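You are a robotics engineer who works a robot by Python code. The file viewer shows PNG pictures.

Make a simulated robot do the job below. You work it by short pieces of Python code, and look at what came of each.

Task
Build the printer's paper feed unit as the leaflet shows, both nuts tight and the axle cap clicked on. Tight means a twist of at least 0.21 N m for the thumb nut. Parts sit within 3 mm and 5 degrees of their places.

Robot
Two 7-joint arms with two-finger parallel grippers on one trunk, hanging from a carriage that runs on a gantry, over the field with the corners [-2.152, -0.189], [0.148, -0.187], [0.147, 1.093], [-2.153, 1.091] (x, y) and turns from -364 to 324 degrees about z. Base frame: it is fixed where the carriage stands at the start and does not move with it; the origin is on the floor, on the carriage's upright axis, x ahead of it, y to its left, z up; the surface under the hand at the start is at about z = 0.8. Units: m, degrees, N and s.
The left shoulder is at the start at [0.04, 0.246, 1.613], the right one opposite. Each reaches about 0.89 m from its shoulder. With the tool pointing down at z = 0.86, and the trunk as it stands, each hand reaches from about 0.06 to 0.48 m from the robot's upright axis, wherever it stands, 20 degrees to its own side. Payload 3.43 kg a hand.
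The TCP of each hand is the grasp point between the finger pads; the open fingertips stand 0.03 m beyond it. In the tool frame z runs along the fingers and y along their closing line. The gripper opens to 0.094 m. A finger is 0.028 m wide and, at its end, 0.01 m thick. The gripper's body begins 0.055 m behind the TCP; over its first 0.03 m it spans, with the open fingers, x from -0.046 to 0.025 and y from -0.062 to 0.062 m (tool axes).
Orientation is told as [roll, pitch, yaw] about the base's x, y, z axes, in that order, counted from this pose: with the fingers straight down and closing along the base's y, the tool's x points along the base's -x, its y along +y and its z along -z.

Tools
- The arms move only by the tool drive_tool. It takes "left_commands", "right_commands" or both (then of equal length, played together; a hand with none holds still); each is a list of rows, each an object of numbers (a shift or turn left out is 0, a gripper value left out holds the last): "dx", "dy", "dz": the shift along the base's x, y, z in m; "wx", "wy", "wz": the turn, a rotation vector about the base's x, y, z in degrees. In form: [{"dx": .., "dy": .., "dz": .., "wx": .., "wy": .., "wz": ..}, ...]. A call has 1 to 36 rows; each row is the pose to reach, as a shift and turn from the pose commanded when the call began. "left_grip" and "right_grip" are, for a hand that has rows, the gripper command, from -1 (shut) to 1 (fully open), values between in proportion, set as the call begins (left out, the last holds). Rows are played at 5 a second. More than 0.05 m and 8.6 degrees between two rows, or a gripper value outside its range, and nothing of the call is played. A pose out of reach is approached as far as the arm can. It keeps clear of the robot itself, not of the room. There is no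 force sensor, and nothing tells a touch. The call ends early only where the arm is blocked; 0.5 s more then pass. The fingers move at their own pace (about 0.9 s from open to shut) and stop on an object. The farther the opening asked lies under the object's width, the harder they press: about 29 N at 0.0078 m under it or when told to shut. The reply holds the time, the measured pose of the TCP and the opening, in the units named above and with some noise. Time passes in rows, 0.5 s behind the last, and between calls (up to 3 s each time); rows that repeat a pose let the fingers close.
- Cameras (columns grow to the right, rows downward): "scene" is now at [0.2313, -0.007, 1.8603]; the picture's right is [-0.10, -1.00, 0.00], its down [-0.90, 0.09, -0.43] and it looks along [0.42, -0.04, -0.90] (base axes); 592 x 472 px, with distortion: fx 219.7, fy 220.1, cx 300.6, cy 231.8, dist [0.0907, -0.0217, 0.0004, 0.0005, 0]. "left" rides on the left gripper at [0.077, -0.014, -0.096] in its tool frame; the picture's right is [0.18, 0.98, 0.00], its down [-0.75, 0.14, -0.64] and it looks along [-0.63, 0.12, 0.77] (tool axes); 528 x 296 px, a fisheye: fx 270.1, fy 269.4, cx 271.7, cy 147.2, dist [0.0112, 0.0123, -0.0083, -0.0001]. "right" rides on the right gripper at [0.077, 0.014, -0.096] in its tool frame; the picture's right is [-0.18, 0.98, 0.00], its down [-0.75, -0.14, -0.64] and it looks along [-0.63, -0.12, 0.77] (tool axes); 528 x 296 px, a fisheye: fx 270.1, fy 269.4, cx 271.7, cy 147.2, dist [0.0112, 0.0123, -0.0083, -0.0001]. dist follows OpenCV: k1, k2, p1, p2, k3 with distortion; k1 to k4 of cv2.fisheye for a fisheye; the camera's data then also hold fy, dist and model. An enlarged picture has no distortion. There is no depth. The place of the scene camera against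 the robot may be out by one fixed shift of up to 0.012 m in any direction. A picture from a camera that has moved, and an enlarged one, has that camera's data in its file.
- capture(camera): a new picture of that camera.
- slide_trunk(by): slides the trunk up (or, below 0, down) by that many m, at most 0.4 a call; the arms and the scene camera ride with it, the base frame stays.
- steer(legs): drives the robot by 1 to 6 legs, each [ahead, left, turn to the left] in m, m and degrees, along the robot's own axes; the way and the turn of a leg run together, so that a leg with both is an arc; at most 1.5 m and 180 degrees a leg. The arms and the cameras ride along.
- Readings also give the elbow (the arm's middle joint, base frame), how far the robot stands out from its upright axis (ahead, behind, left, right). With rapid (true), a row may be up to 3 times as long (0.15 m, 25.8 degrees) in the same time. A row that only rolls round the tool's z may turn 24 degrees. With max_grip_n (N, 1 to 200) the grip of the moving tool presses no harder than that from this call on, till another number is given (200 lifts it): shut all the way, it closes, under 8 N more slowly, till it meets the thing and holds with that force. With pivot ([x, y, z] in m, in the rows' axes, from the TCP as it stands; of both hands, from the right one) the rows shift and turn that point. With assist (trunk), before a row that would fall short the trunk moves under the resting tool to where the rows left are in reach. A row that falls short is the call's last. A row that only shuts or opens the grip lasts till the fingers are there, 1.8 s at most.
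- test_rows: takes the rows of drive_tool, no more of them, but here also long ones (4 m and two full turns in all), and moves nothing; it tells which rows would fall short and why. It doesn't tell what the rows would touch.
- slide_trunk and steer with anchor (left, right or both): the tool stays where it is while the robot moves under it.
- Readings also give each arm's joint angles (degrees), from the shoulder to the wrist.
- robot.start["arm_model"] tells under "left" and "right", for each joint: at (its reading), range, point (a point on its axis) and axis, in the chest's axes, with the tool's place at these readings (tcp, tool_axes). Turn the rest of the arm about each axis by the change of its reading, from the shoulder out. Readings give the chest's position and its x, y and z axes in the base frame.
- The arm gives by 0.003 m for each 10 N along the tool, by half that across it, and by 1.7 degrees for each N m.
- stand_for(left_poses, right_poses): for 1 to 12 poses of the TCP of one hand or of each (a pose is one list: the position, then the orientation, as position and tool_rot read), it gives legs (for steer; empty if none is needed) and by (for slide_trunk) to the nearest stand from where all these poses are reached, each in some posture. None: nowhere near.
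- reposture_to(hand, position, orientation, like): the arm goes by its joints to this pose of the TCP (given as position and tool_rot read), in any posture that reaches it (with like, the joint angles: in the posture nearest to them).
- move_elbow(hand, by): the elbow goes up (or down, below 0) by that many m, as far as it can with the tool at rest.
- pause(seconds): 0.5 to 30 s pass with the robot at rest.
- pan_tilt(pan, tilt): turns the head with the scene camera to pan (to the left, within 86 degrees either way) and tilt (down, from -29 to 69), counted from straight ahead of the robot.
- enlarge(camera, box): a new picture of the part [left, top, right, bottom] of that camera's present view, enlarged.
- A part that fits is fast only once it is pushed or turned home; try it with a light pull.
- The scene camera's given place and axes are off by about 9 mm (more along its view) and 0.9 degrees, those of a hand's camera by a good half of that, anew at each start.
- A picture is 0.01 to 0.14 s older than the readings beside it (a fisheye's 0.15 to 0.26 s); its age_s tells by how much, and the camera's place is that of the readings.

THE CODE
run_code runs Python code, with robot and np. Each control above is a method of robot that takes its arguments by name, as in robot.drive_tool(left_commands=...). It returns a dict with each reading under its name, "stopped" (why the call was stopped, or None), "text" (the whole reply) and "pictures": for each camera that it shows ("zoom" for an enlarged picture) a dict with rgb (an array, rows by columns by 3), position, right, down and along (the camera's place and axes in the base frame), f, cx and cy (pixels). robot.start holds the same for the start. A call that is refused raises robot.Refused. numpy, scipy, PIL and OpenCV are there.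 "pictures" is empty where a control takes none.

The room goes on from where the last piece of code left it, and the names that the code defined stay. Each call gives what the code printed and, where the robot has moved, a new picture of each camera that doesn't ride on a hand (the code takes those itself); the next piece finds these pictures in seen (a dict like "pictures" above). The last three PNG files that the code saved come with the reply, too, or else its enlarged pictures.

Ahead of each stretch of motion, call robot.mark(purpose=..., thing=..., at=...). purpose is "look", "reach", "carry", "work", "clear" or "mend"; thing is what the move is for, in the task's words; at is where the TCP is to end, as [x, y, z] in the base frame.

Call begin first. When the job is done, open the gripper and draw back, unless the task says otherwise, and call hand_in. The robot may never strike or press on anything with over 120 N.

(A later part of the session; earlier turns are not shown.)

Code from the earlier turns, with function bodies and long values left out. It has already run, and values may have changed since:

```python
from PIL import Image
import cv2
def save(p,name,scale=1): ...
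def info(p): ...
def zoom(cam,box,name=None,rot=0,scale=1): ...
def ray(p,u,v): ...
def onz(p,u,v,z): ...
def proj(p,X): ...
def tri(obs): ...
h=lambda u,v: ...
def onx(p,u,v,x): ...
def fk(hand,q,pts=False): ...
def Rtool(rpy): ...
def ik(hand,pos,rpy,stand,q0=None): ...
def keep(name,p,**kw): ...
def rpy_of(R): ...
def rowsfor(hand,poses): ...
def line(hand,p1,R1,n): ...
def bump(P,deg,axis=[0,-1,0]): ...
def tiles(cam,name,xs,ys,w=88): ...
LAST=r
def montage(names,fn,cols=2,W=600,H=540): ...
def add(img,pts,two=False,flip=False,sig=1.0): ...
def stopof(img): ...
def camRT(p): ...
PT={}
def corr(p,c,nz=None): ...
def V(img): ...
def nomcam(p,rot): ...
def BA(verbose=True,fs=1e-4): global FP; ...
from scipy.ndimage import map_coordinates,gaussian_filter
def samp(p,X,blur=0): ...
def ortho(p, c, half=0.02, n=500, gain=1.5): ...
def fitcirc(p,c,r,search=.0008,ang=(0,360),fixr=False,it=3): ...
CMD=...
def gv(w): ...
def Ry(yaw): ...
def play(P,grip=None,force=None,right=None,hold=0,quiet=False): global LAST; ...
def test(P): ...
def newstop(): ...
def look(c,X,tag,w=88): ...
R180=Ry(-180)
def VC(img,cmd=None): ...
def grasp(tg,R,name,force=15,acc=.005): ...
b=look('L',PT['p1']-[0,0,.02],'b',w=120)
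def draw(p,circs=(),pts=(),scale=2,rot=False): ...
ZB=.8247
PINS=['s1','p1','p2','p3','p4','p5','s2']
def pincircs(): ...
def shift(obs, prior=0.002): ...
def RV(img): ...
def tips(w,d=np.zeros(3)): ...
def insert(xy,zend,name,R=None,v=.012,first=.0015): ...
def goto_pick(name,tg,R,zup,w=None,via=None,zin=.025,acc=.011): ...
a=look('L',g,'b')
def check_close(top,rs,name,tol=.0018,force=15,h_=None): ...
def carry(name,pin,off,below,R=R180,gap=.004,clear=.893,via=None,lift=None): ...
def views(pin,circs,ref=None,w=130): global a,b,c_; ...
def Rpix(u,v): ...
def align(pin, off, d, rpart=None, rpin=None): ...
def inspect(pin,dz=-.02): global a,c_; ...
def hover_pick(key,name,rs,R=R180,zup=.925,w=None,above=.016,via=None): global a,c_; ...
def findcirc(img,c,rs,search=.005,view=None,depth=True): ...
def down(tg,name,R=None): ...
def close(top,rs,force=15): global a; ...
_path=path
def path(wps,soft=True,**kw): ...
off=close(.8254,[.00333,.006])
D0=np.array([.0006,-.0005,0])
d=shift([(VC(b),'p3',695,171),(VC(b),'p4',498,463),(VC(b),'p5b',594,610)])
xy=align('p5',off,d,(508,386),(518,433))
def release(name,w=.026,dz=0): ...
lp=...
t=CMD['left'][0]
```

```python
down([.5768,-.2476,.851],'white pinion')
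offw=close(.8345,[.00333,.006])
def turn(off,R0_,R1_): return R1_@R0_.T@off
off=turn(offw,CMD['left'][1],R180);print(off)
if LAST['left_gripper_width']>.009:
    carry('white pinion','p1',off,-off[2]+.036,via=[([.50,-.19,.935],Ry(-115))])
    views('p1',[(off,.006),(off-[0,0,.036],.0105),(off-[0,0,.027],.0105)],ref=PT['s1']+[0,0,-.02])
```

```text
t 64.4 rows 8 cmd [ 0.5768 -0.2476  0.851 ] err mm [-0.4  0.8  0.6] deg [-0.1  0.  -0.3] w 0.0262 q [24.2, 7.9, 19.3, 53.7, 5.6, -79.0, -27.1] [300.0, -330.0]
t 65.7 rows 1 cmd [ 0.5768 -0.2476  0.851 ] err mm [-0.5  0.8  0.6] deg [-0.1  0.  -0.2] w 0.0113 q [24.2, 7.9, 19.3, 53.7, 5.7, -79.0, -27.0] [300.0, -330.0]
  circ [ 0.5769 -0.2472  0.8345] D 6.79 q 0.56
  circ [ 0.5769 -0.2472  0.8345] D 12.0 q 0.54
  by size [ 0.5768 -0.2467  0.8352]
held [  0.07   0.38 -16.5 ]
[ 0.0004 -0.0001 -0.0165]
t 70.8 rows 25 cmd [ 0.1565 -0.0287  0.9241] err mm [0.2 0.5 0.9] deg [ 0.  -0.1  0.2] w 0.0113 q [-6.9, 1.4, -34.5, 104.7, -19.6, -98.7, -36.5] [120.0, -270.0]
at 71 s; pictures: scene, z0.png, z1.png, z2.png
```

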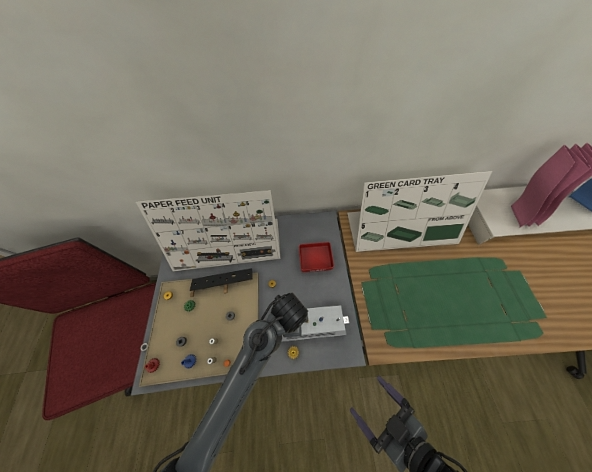

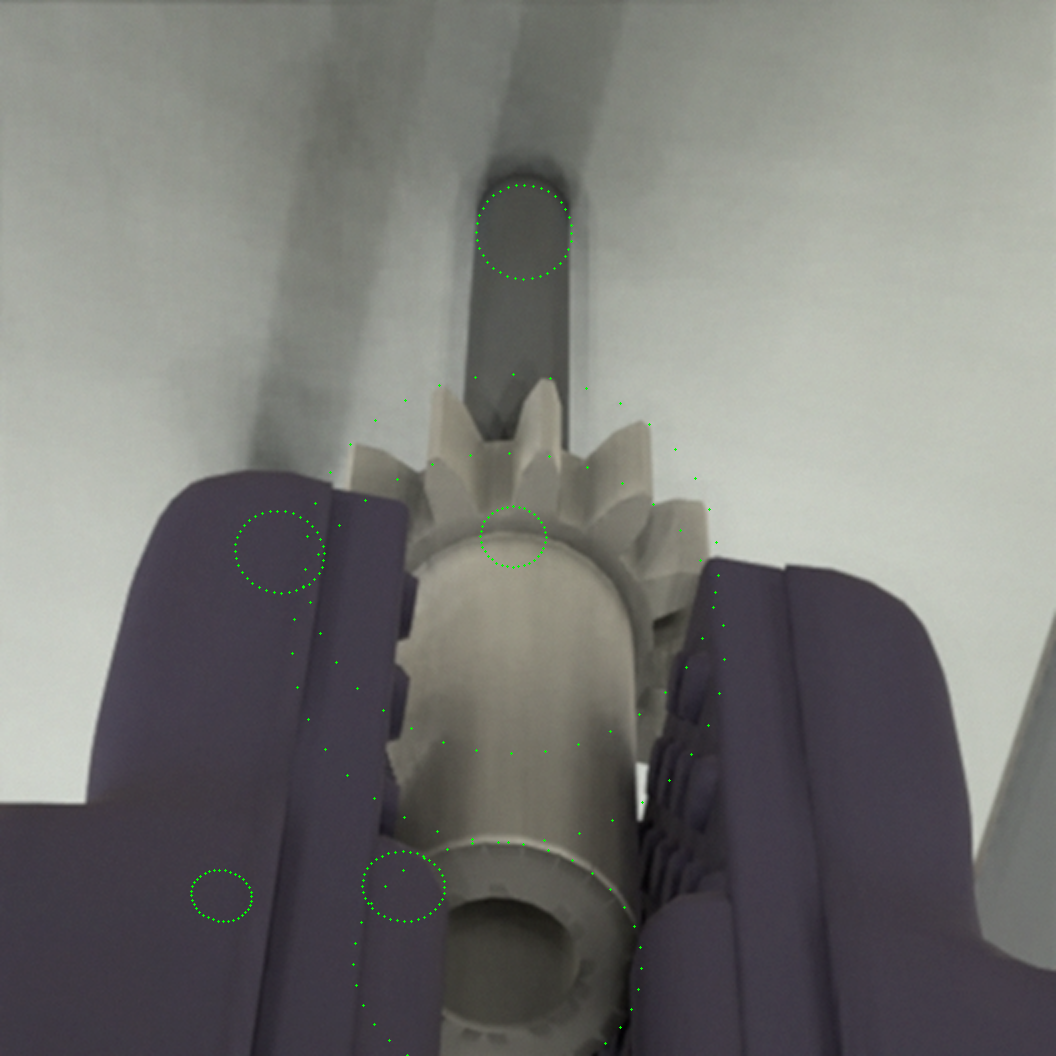

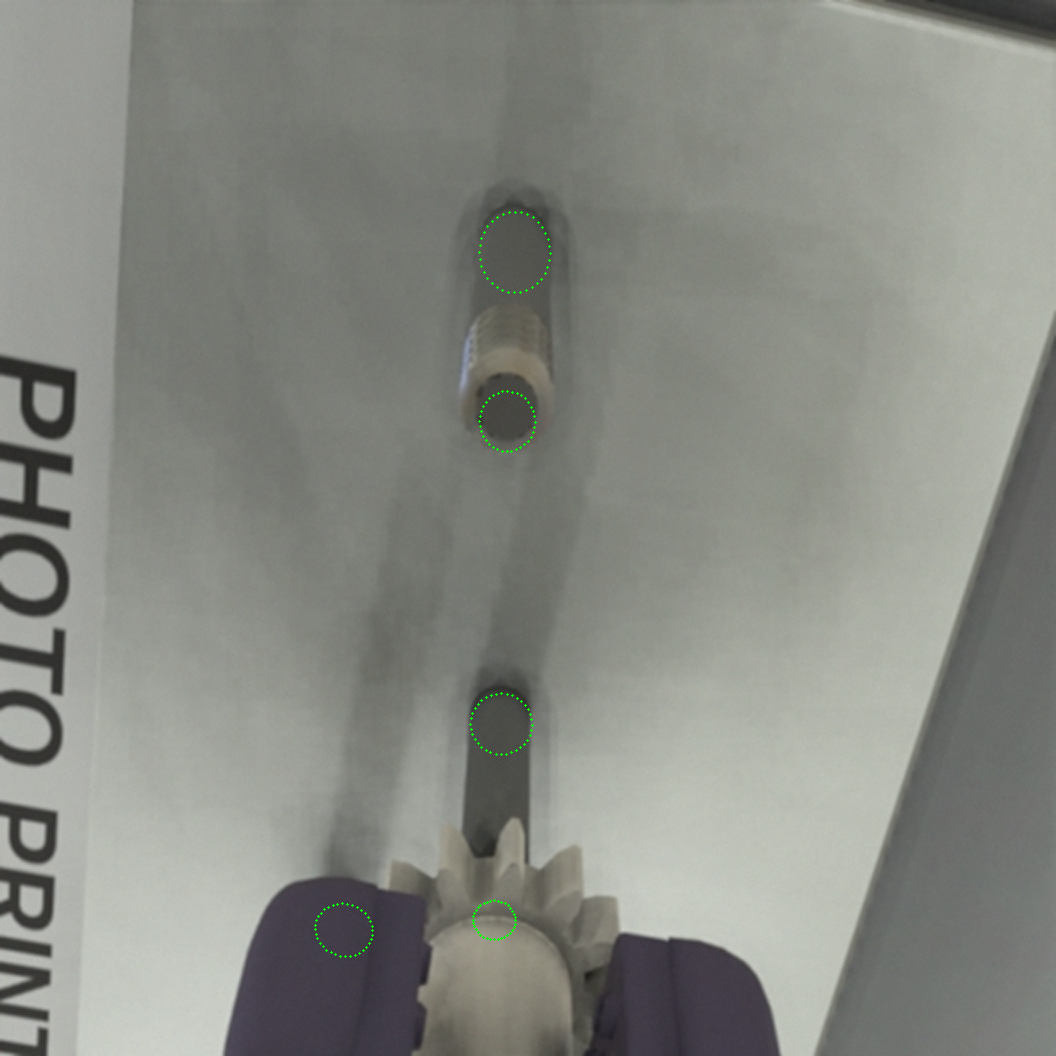

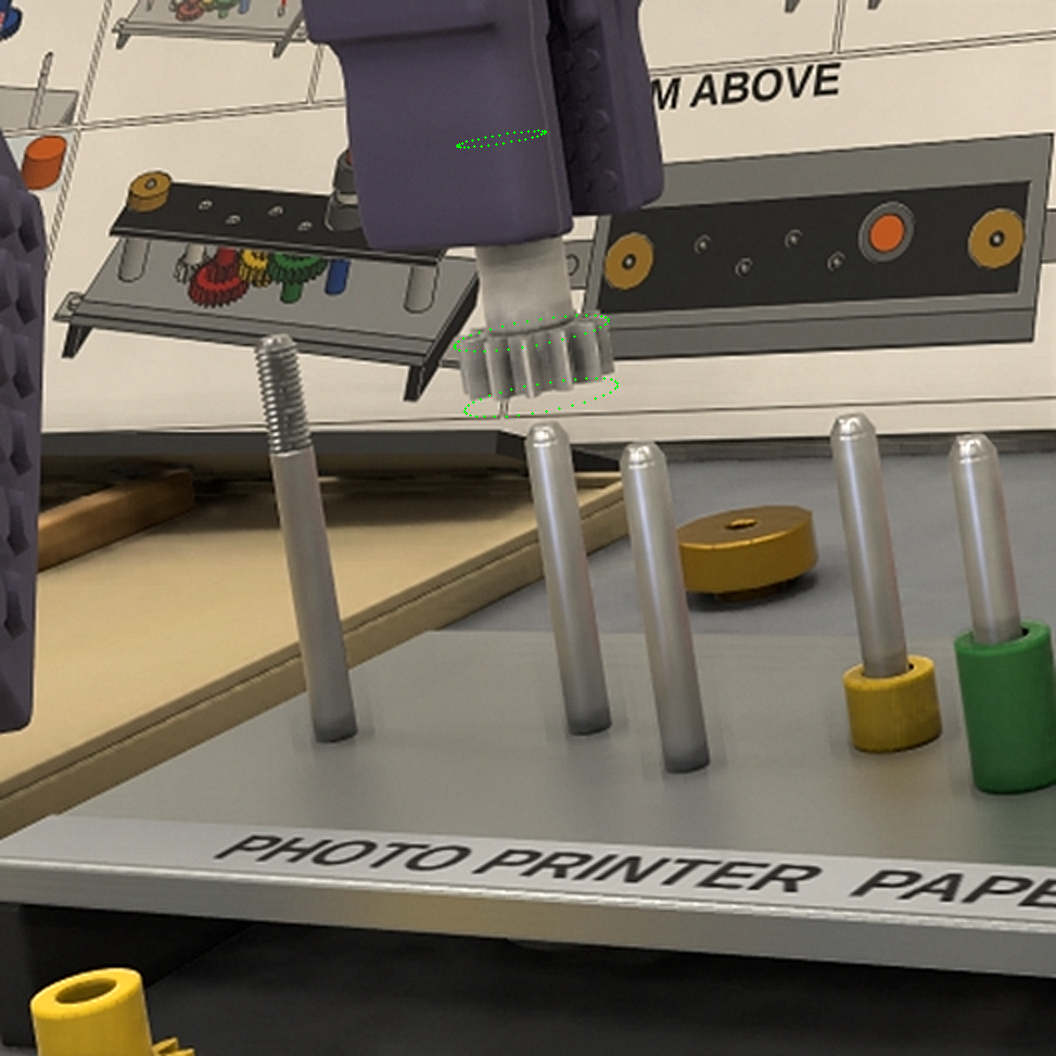

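```python
d=shift([(VC(b),'s1',507,407),(VC(b),'s1b',514,246),(VC(b),'p1b',501,717),(VC(a),'p1b',523,222)])
xy=align('p1',off,d,(537,380),(546,425))
insert(xy,.8775,'white pinion')
inspect('p1',-.02)
```

```text
shift mm [ 1.18 -0.36 -0.29] res [-0.2  1.3  0.1 -1.1 -0.1 -0.   0.2 -0.4]
left view: move [0.58 0.14]
side view: lateral -0.28 (left view says 0.54 ) gap 6.37 pin seen off [-0.06 -0.05  0.02] bottom below TCP 50.4
both: move [-0.46  0.14]
t 73.1 rows 11 cmd [ 0.1561 -0.0286  0.8775] err mm [ 0.2 -0.5  0.2] deg [ 0.  -0.1  0.1] w 0.0113 q [-5.1, 3.5, -36.6, 97.2, -19.1, -91.1, -34.5] [190.0, -290.0]
at 73 s; pictures: scene, z0.png
```

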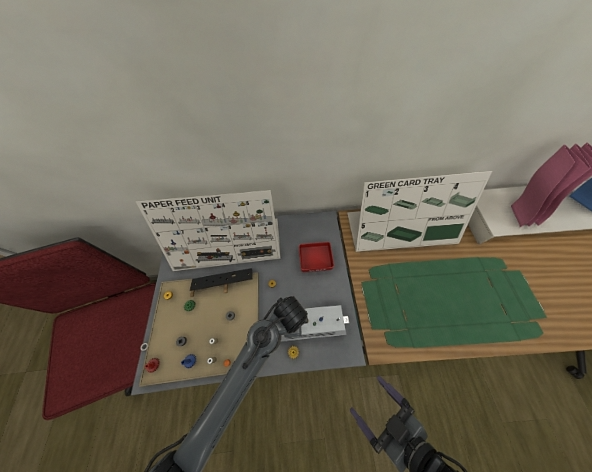

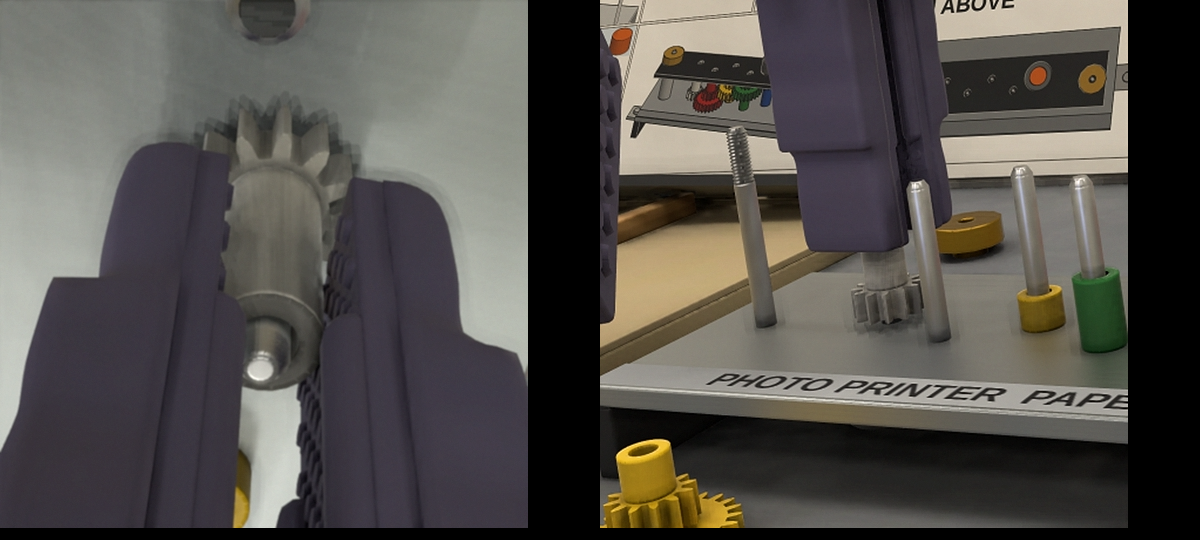

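```python
release('white pinion',dz=.0015)
c=hover_pick('red','red gear',[.00333,.006],zup=.928,via=[([.45,.015,.928],R180)])
```

```text
t 78.6 rows 20 cmd [0.6118 0.0464 0.8894] err mm [-0.7  0.2  0.6] deg [ 0.  -0.1  0.1] w 0.0253 q [-11.4, -12.0, 46.5, 108.5, 3.6, -91.9, -141.6] [90.0, -360.0]
  circ [0.6136 0.0469 0.8434] D 6.64 q 0.9
  circ [0.6136 0.0469 0.8434] D 11.75 q 0.82
  by size [0.6127 0.0468 0.8415]
moved mm [1.8 0.5 0. ]
at 79 s; pictures: scene, z0.png
```

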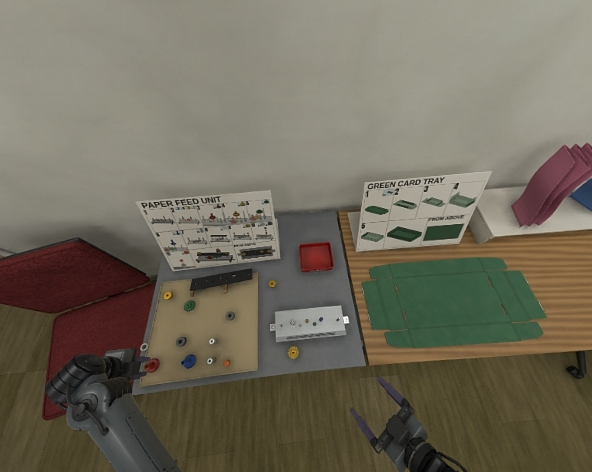

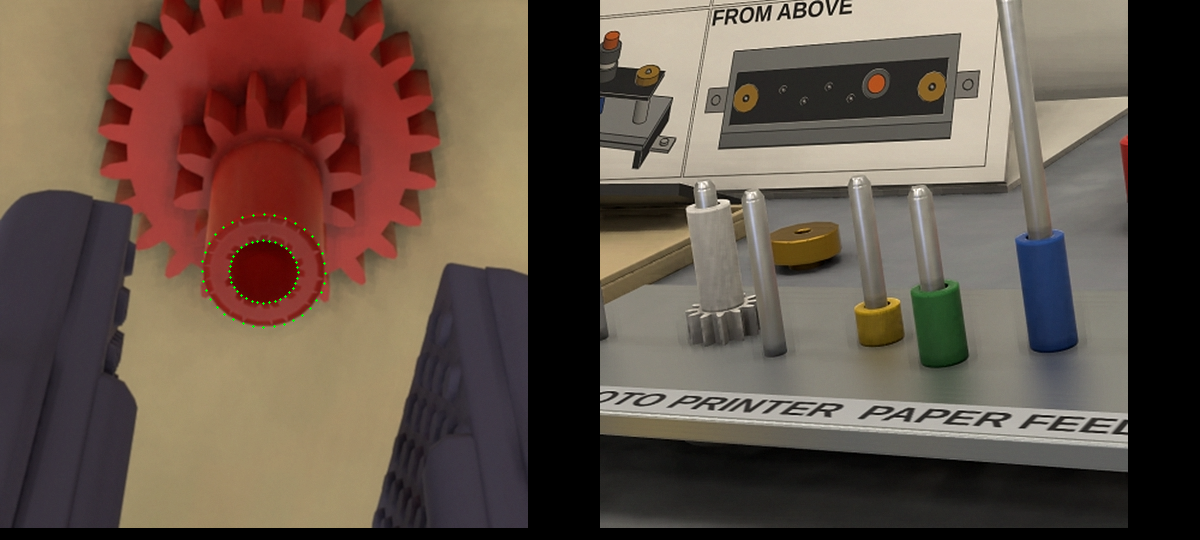

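```python
def gearplot(p,c,N,ph=None,half=None,n=500):
    rt=.75e-3*N+.0015;half=half or rt+.003;o=ortho(p,c,half,n,1.3).copy()
    if ph is not None:
        for k in range(N):
            t=np.radians(ph+360/N*k);q=lambda r:(int(round((n-1)/2*(1+r*np.cos(t)/half))),int(round((n-1)/2*(1-r*np.sin(t)/half))))
            cv2.line(o,q(rt-.001),q(rt+.001),(0,255,255),1)
    return o
def phase(p,c,N,ang=(0,360),sign=1,ch=None,rr=(-.0018,-.0006)):
    rt=.75e-3*N+.0015;th=np.radians(np.arange(ang[0],ang[1],.5));r=rt+np.linspace(*rr,6)
    I=samp(p,np.array(c)+r[None,:,None]*np.c_[np.cos(th),np.sin(th),0*th][:,None]);I=np.nanmean(I@(np.ones(3)/3 if ch is None else np.array(ch)),1)*sign
    ok=~np.isnan(I);I=I[ok];th=th[ok];I=I-gaussian_filter(I,360/N);z=(I*np.exp(1j*N*th)).sum()/len(I)
    return float(np.degrees(np.angle(z))/N%(360/N)),float(abs(z)/I.std())
def sview(X,tag,w=60):
    n=look('S',X,tag,w=w);return n,V(n)
n,sv=sview(PT['p1']-[0,0,.02],'a',70)
ct=findcirc(None,PT['p1']-[0,0,.007],[.006],.003,view=sv)
Image.fromarray(draw(sv,[(PT[k],.0017) for k in PINS])).save('z1.png')
cA=np.r_[ct[:2],ZB+.0085];phA=phase(sv,cA,12);print(phA)
b=look('L',c-[0,0,.027],'b',w=100);cB=np.r_[.6127,.0468,.8415-.0275];phB=phase(VC(b),cB,24,ch=[1,1,1]);print(phB)
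montage([gearplot(sv,cA,12,phA[0]),gearplot(VC(b),cB,24,phB[0])],'z0.png')
```

```text
circ [ 0.1565 -0.0294  0.8606] D 11.51 q 0.57
  by size [ 0.1576 -0.0321  0.8261]
(3.9126493755421508, 0.26182760196933524)
(1.0870526699209535, 0.3844880375765478)
at 79 s; pictures: z1.png, z0.png
```

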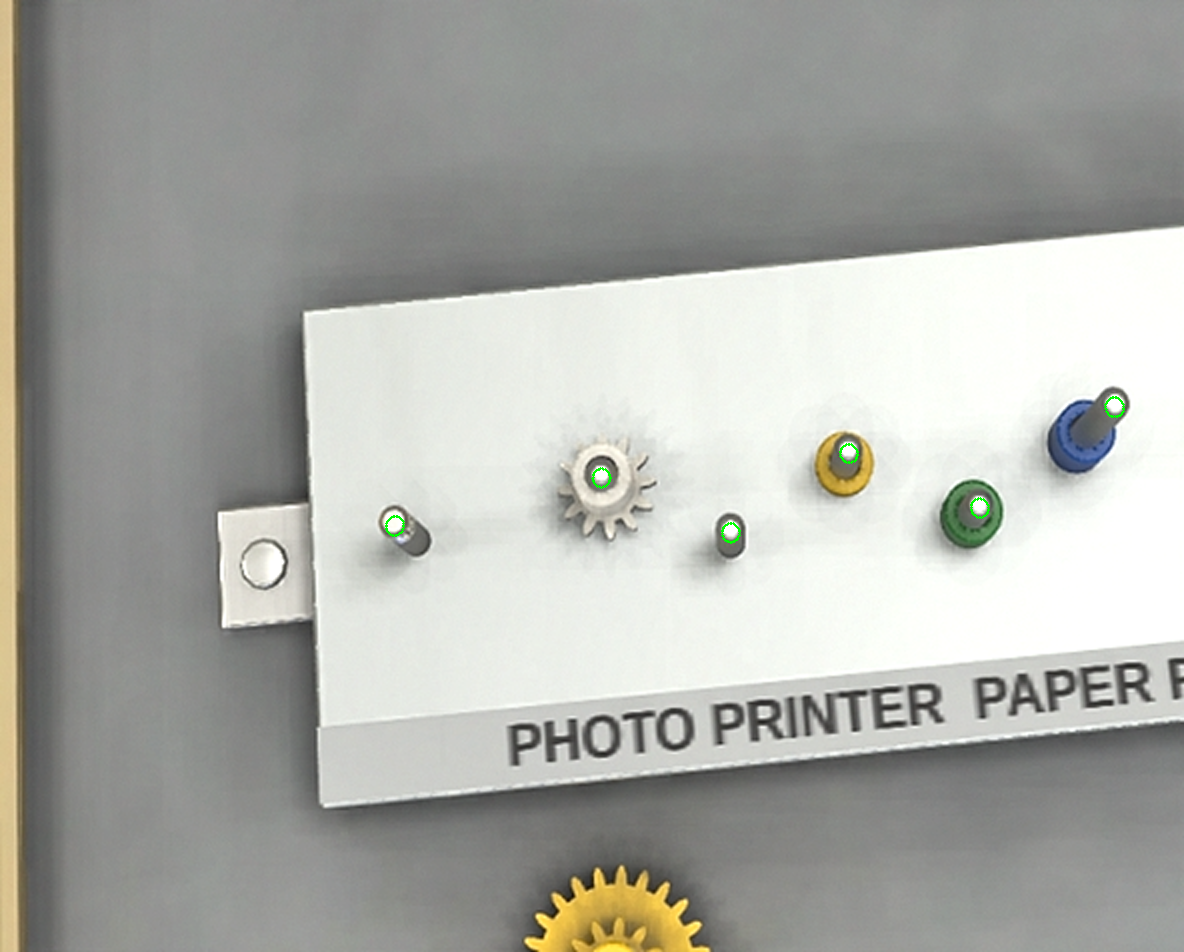

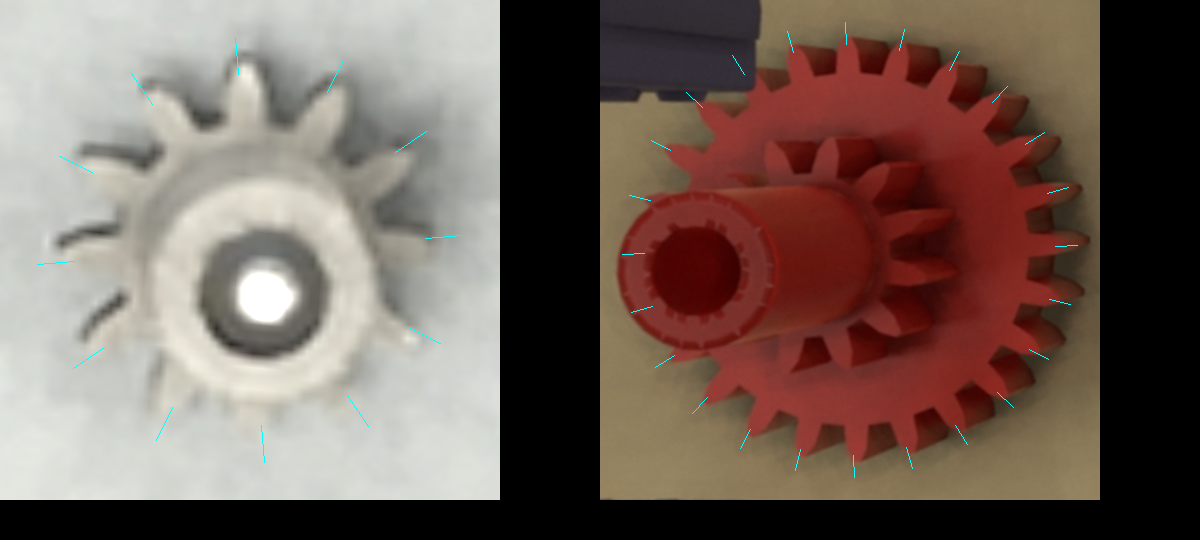

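```python
def wrap(x,m): return (x+m/2)%m-m/2
def want(pA,pB,phA):
    al=np.degrees(np.arctan2(*(PT[pB]-PT[pA])[1::-1]));return (al+180-wrap(phA-al,30)/2+7.5)%15
down([.6125,.0468,.8595],'red gear')
offw=close(.8425,[.00333,.0059])
rot=wrap(want('p1','p2',1.2)-1.1,15);print('turn',rot);Rg=Ry(-180+rot)
off=turn(offw,R180,Rg)
if LAST['left_gripper_width']>.009:
    carry('red gear','p2',off,-off[2]+.036,R=Rg,lift=.94,via=[([.54,.035,.945],R180)])
    views('p2',[(off,.006),(off-[0,0,.036],.0195),(off-[0,0,.0275],.0195)],ref=PT['p1']+[0.012,0,-.02])
```

```text
t 80.3 rows 8 cmd [0.6125 0.0468 0.8595] err mm [0.1 0.1 0.4] deg [ 0.  -0.1  0.1] w 0.0253 q [-10.7, -11.9, 47.3, 103.3, 2.9, -87.2, -141.7] [110.0, -360.0]
t 81.5 rows 1 cmd [0.6125 0.0468 0.8595] err mm [0.2 0.2 0.4] deg [ 0.  -0.1  0.1] w 0.0107 q [-10.7, -11.9, 47.3, 103.3, 2.9, -87.2, -141.7] [110.0, -360.0]
  circ [0.6124 0.0468 0.8425] D 6.75 q 0.62
  circ [0.6125 0.0467 0.8425] D 11.83 q 0.4
  by size [0.6131 0.0468 0.8435]
held [ -0.06  -0.05 -17.  ]
turn -3.979869451298022
t 86.0 rows 22 cmd [ 0.1323 -0.0165  0.9248] err mm [ 0.2  0.5 -0.2] deg [ 0.   0.1 -0. ] w 0.0106 q [-4.1, 3.8, -45.0, 103.9, -0.4, -98.3, -48.9] [160.0, -270.0]
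at 86 s; pictures: scene, z0.png, z1.png, z2.png
```

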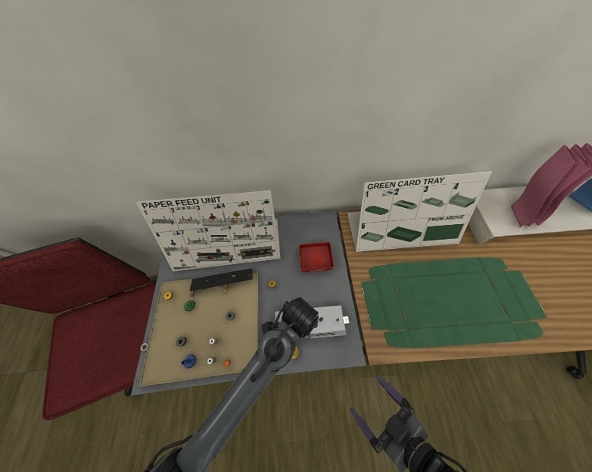

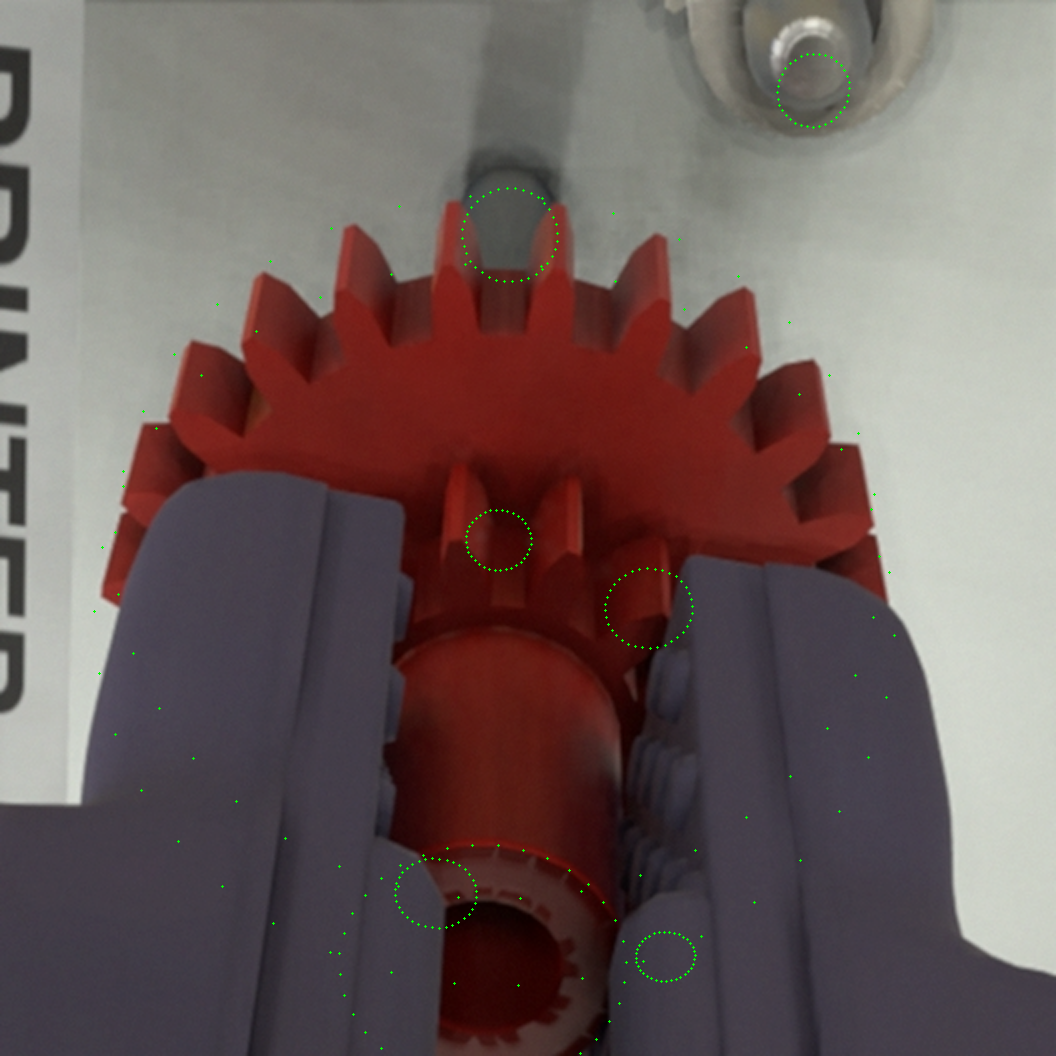

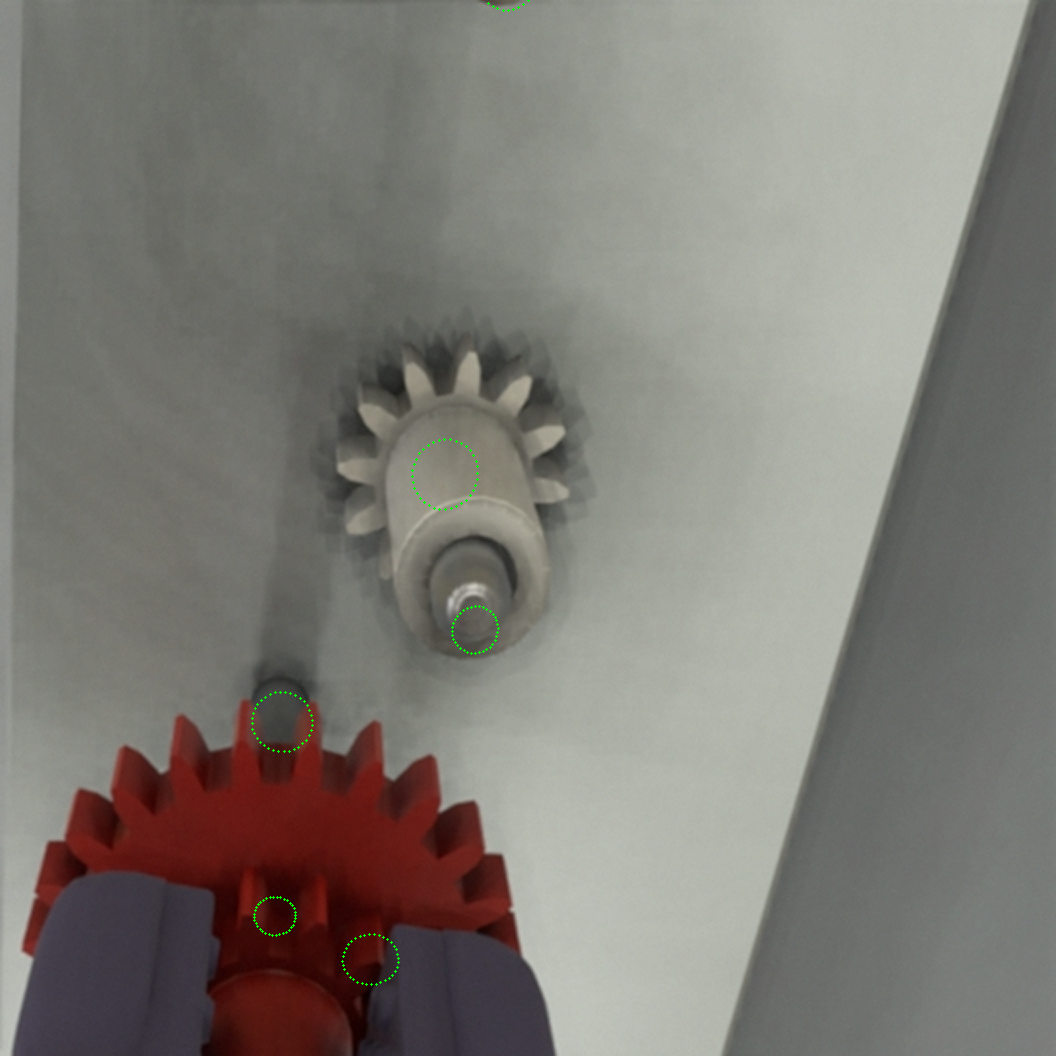

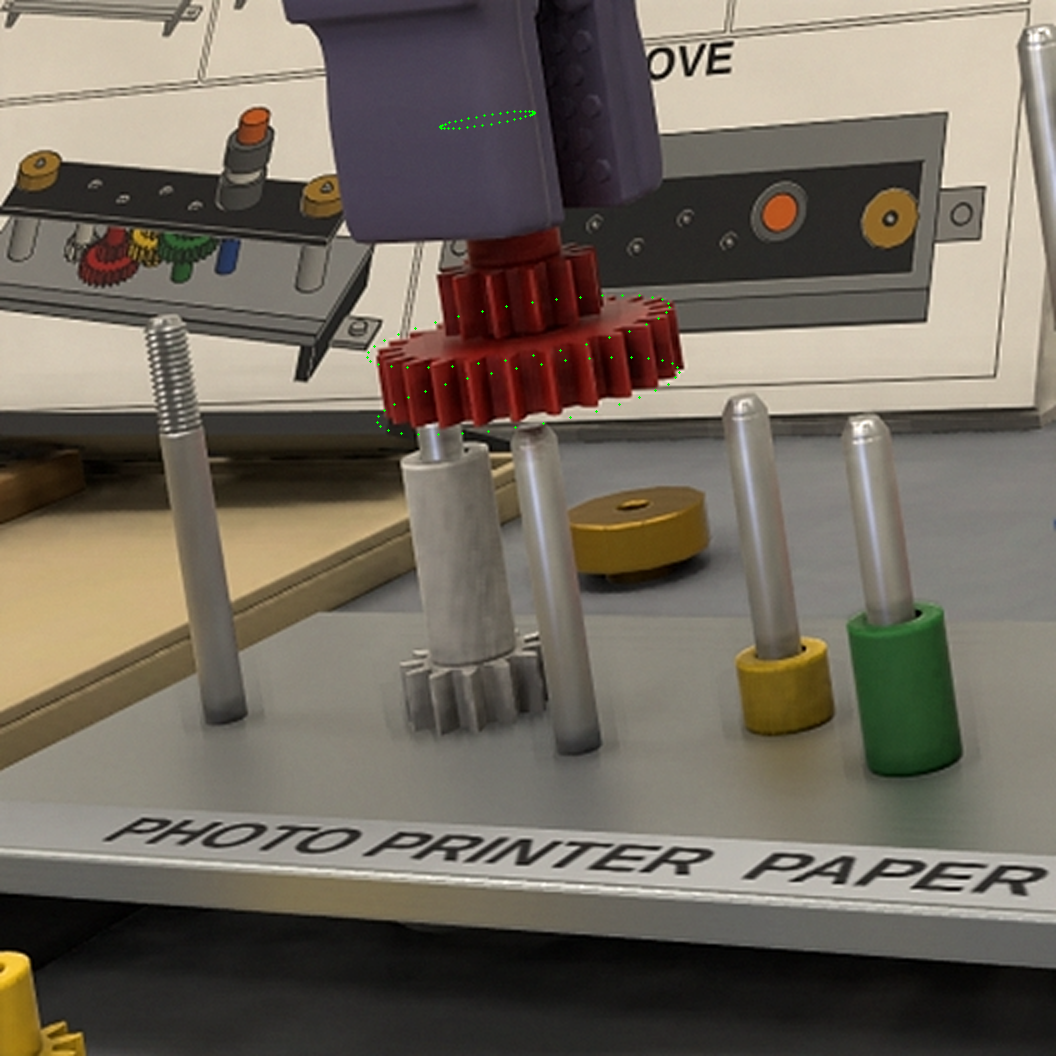

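```python
d=shift([(VC(a),'p1',811,62),(VC(b),'p1',473,613),(VC(a),'p2b',510,217),(VC(b),'p2b',281,709)])
xy=align('p2',off,d,(534,388),(533,427))
t=CMD['left'][0]
cA=np.r_[(PT['p1']+d)[:2],ZB+.0085+d[2]];phA=phase(VC(b),cA,12,ang=(-90,90));cB=t+off-[0,0,.027];phB=phase(VC(a),cB,24,ang=(-52,53));print(phA,phB,want('p1','p2',phA[0]))
montage([gearplot(VC(b),cA,12,phA[0]),gearplot(VC(a),cB,24,phB[0])],'z0.png')
```

```text
shift mm [ 1.51 -0.33 -0.98] res [ 0.2  0.9  0.4 -0.1 -0.7 -1.   0.1  0. ]
left view: move [0.91 0.17]
side view: lateral 0.87 (left view says 0.83 ) gap 5.0 pin seen off [ 0.07  0.05 -0.36] bottom below TCP 53.0
both: move [0.95 0.17]
(29.58708886312065, 0.5240399242863826) (13.141816610119161, 0.49673243400922446) 12.926586117141653
at 86 s; pictures: z0.png
```

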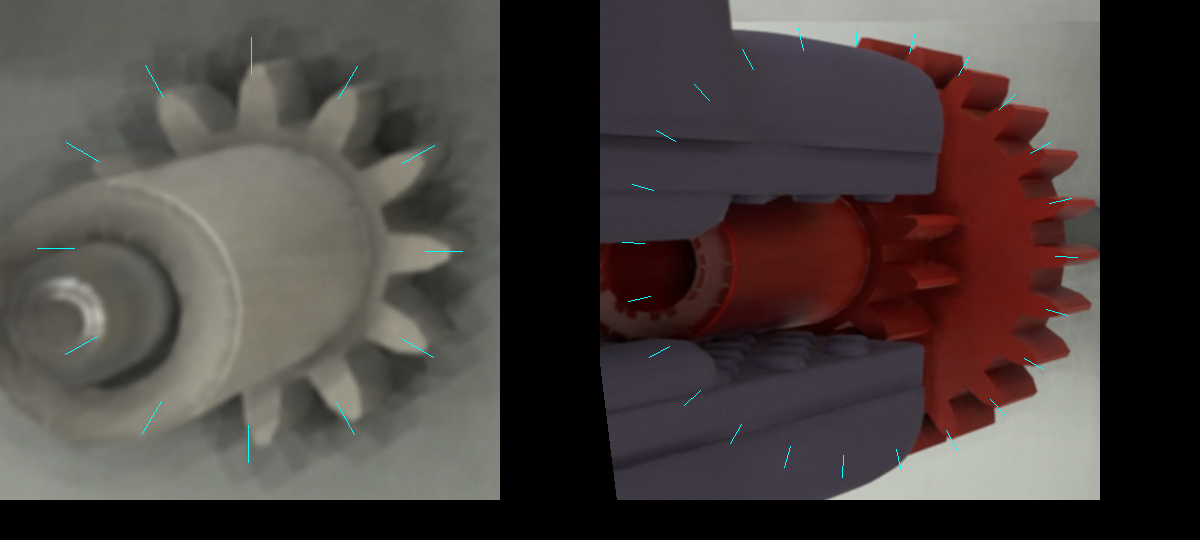

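```python
insert(xy,.8785,'red gear',v=.009)
inspect('p2',-.02)
```

```text
t 88.6 rows 11 cmd [ 0.1333 -0.0163  0.8785] err mm [1.  0.4 0.2] deg [ 0.   0.2 -0. ] w 0.0106 q [-4.2, 3.9, -44.7, 96.9, -0.8, -91.0, -48.8] [190.0, -290.0]
at 89 s; pictures: scene, z0.png
```

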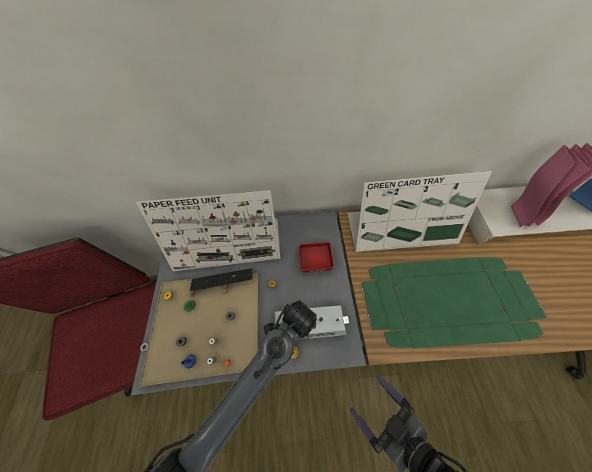

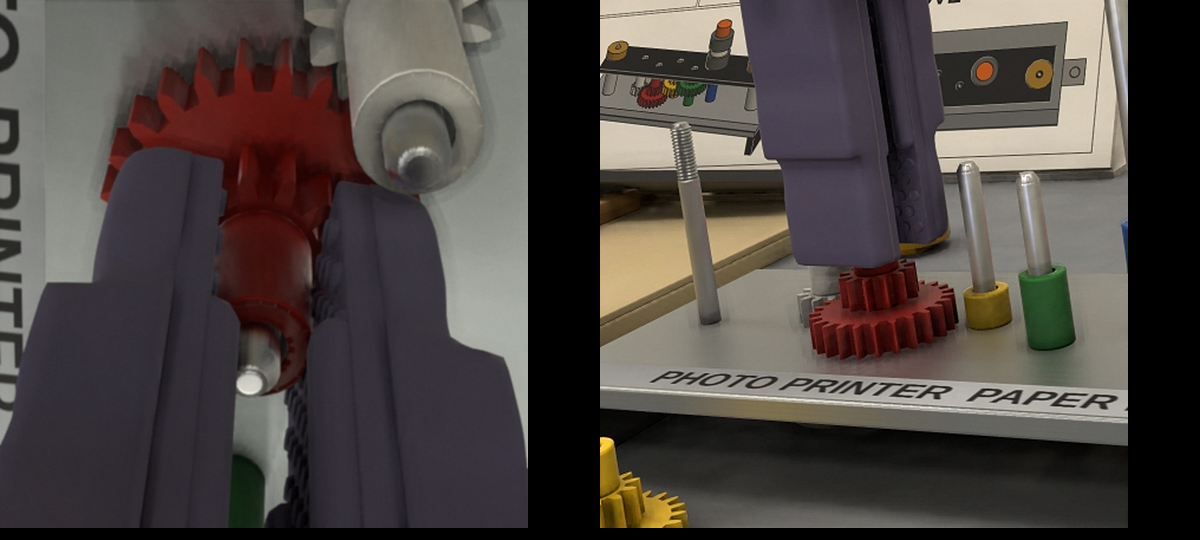

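```python
t=CMD['left'][0];a0=a;cs=t+off-[0,0,.018];phr=phase(VC(a0),cs,12,ang=(-32,33));print(phr);g0=gearplot(VC(a0),cs,12,phr[0])
release('red gear')
c=hover_pick('ygear','yellow gear',[.00333,.006],zup=.912,via=[([.15,.03,.912],R180)])
b=look('L',c-[0,0,.018],'b',w=100);cB=c-[0,0,.0185];phB=phase(VC(b),cB,24);print(phB)
b2=look('L',PT['p2']-[0,0,.025],'c',w=100);cs=np.r_[PT['p2'][:2],ZB+.018]+D0
montage([g0,gearplot(VC(b),cB,24,phB[0]),gearplot(VC(b2),cs,12,phr[0])],'z1.png')
```

```text
(15.334274280315304, 0.2471153609451526)
t 91.5 rows 10 cmd [0.162  0.0608 0.8722] err mm [ 1.2  0.2 -0.4] deg [-0.2  0.  -0.3] w 0.0254 q [-11.1, 14.3, -51.1, 106.7, 1.3, -88.6, -39.7] [200.0, -280.0]
  circ [0.1623 0.0613 0.8262] D 6.6 q 0.76
  circ [0.1622 0.0613 0.8262] D 11.75 q 0.72
  by size [0.1611 0.0611 0.8239]
moved mm [0.3 0.4 0. ]
(7.582252869606267, 0.5452283761707541)
at 91 s; pictures: scene, z0.png, z1.png
```

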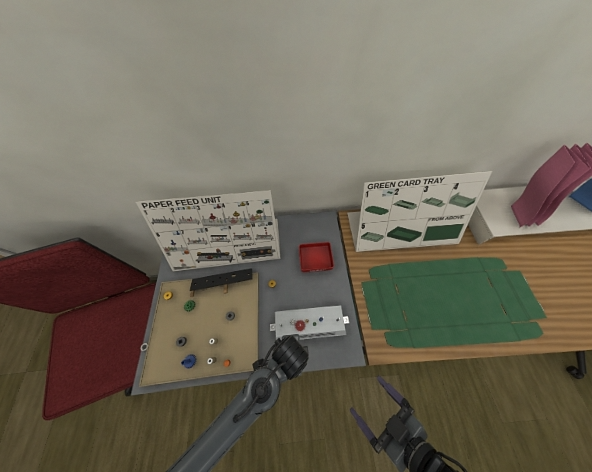

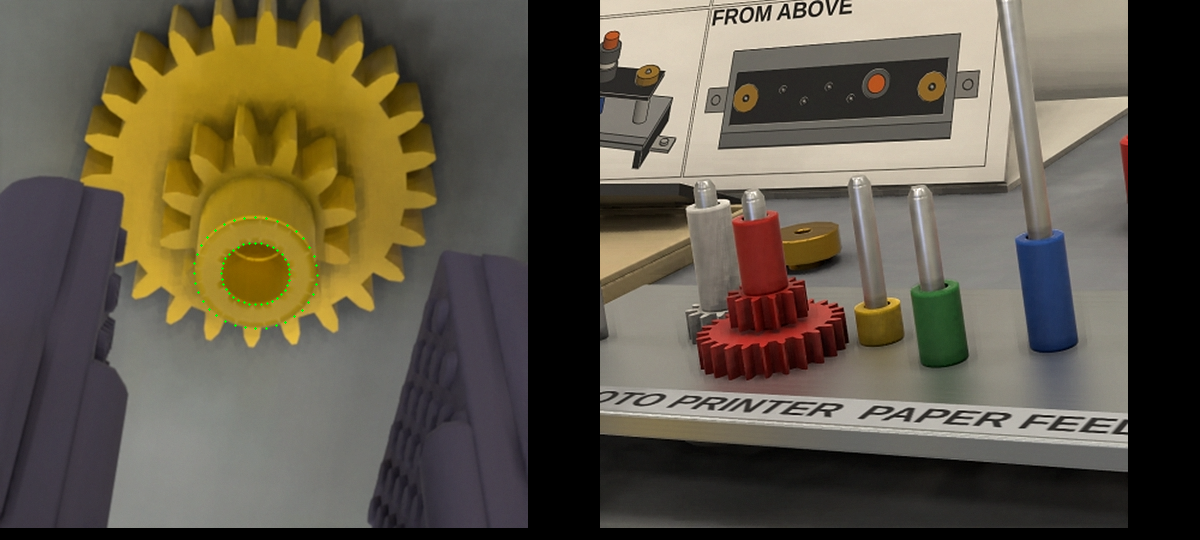

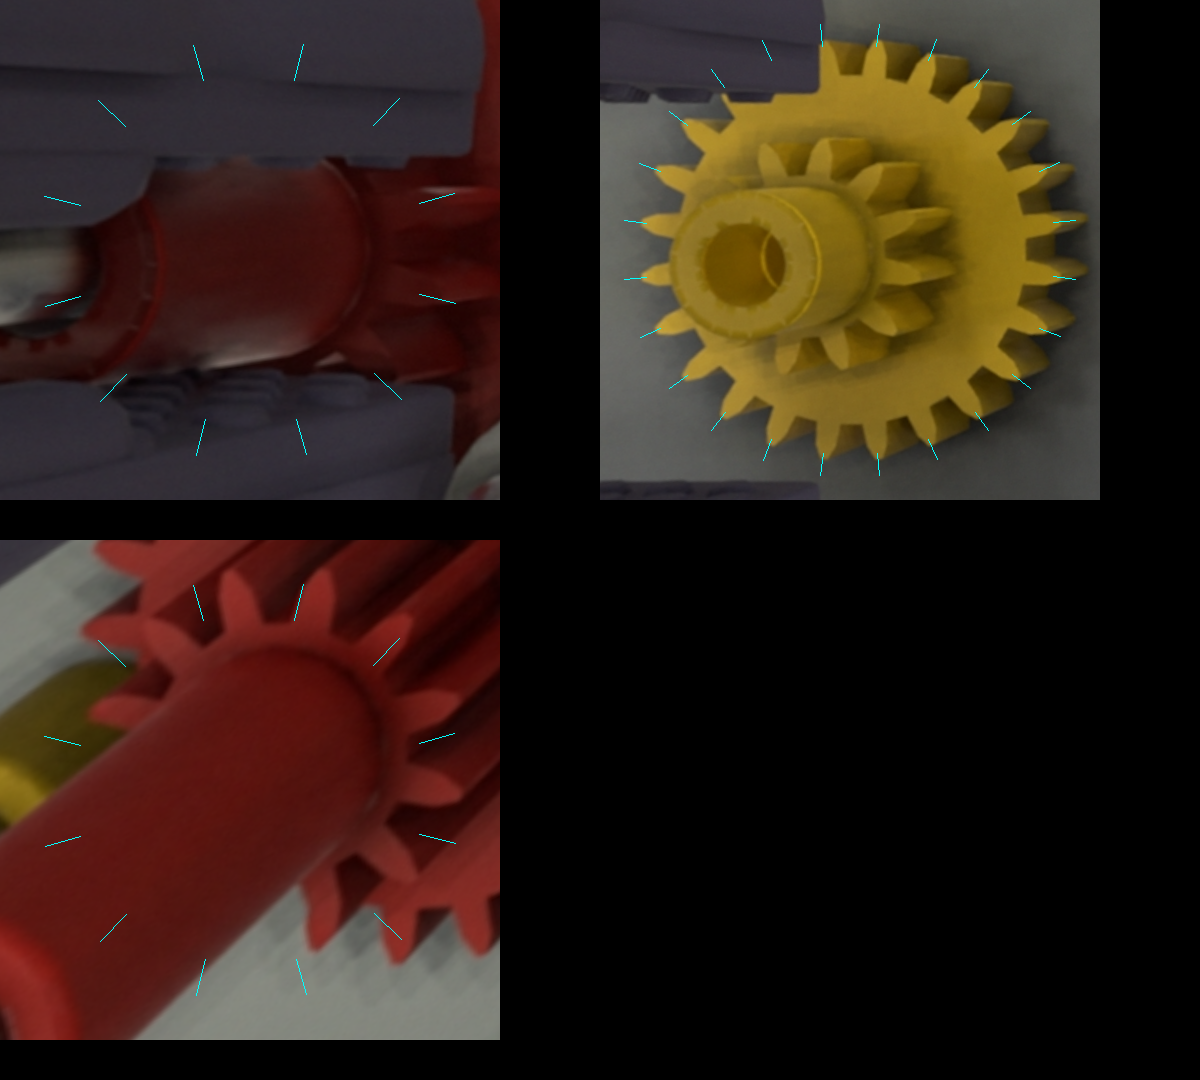

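```python
down([.1615,.0612,.8483],'yellow gear')
offw=close(.8255,[.00333,.0059])
rot=wrap(want('p2','p3',15.2)-7.6,15);print('turn',rot);Rg=Ry(-180+rot)
off=turn(offw,R180,Rg)
def carry2(name,pin,off,below,R,wps,gap=.004):
    X=PT[pin]+D0;tg=np.array([X[0]-off[0],X[1]-off[1],X[2]+below+gap])
    P=path(wps+[(tg+[0,0,.01],R),(tg,R)],acc=.008,rad=.02);t=test(P)
    if 'every row' not in t: print(t);raise RuntimeError('reach')
    robot.mark(purpose='carry',thing=name,at=tg.tolist());play(P,hold=1)
D0=np.array([.0011,-.0003,-.0004])
if LAST['left_gripper_width']>.009:
    t=CMD['left'][0]
    carry2('yellow gear','p3',off,-off[2]+.027,Rg,[([t[0],t[1],.93],R180),([.115,-.005,.934],Rg)])
    views('p3',[(off,.006),(off-[0,0,.027],.0195),(off-[0,0,.0185],.0195)],ref=PT['p2']+[0.012,0,-.02])
```

```text
t 92.9 rows 7 cmd [0.1615 0.0612 0.8483] err mm [-0.2 -0.6  1.5] deg [-0.3  0.  -0.3] w 0.0254 q [-10.8, 13.7, -51.2, 102.6, 1.1, -85.0, -39.5] [280.0, -180.0]
t 94.1 rows 1 cmd [0.1615 0.0612 0.8483] err mm [ 1.  -0.4  0.3] deg [-0.2 -0.1  0.2] w 0.0108 q [-10.8, 13.7, -51.2, 102.4, 1.4, -84.9, -39.2] [280.0, -180.0]
  circ [0.1618 0.0611 0.8255] D 6.77 q 0.71
  circ [0.1619 0.061  0.8255] D 11.89 q 0.54
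  by size [0.1627 0.0612 0.8268]
held [  0.33  -0.16 -22.8 ]
turn 2.3117215198289447
t 96.6 rows 12 cmd [ 0.1078 -0.0286  0.9212] err mm [0.2 0.1 0.7] deg [ 0.1  0.  -0.1] w 0.0107 q [-0.5, 1.3, -47.8, 99.0, 3.5, -97.8, -43.9] [160.0, -270.0]
at 97 s; pictures: scene, z0.png, z1.png, z2.png
```

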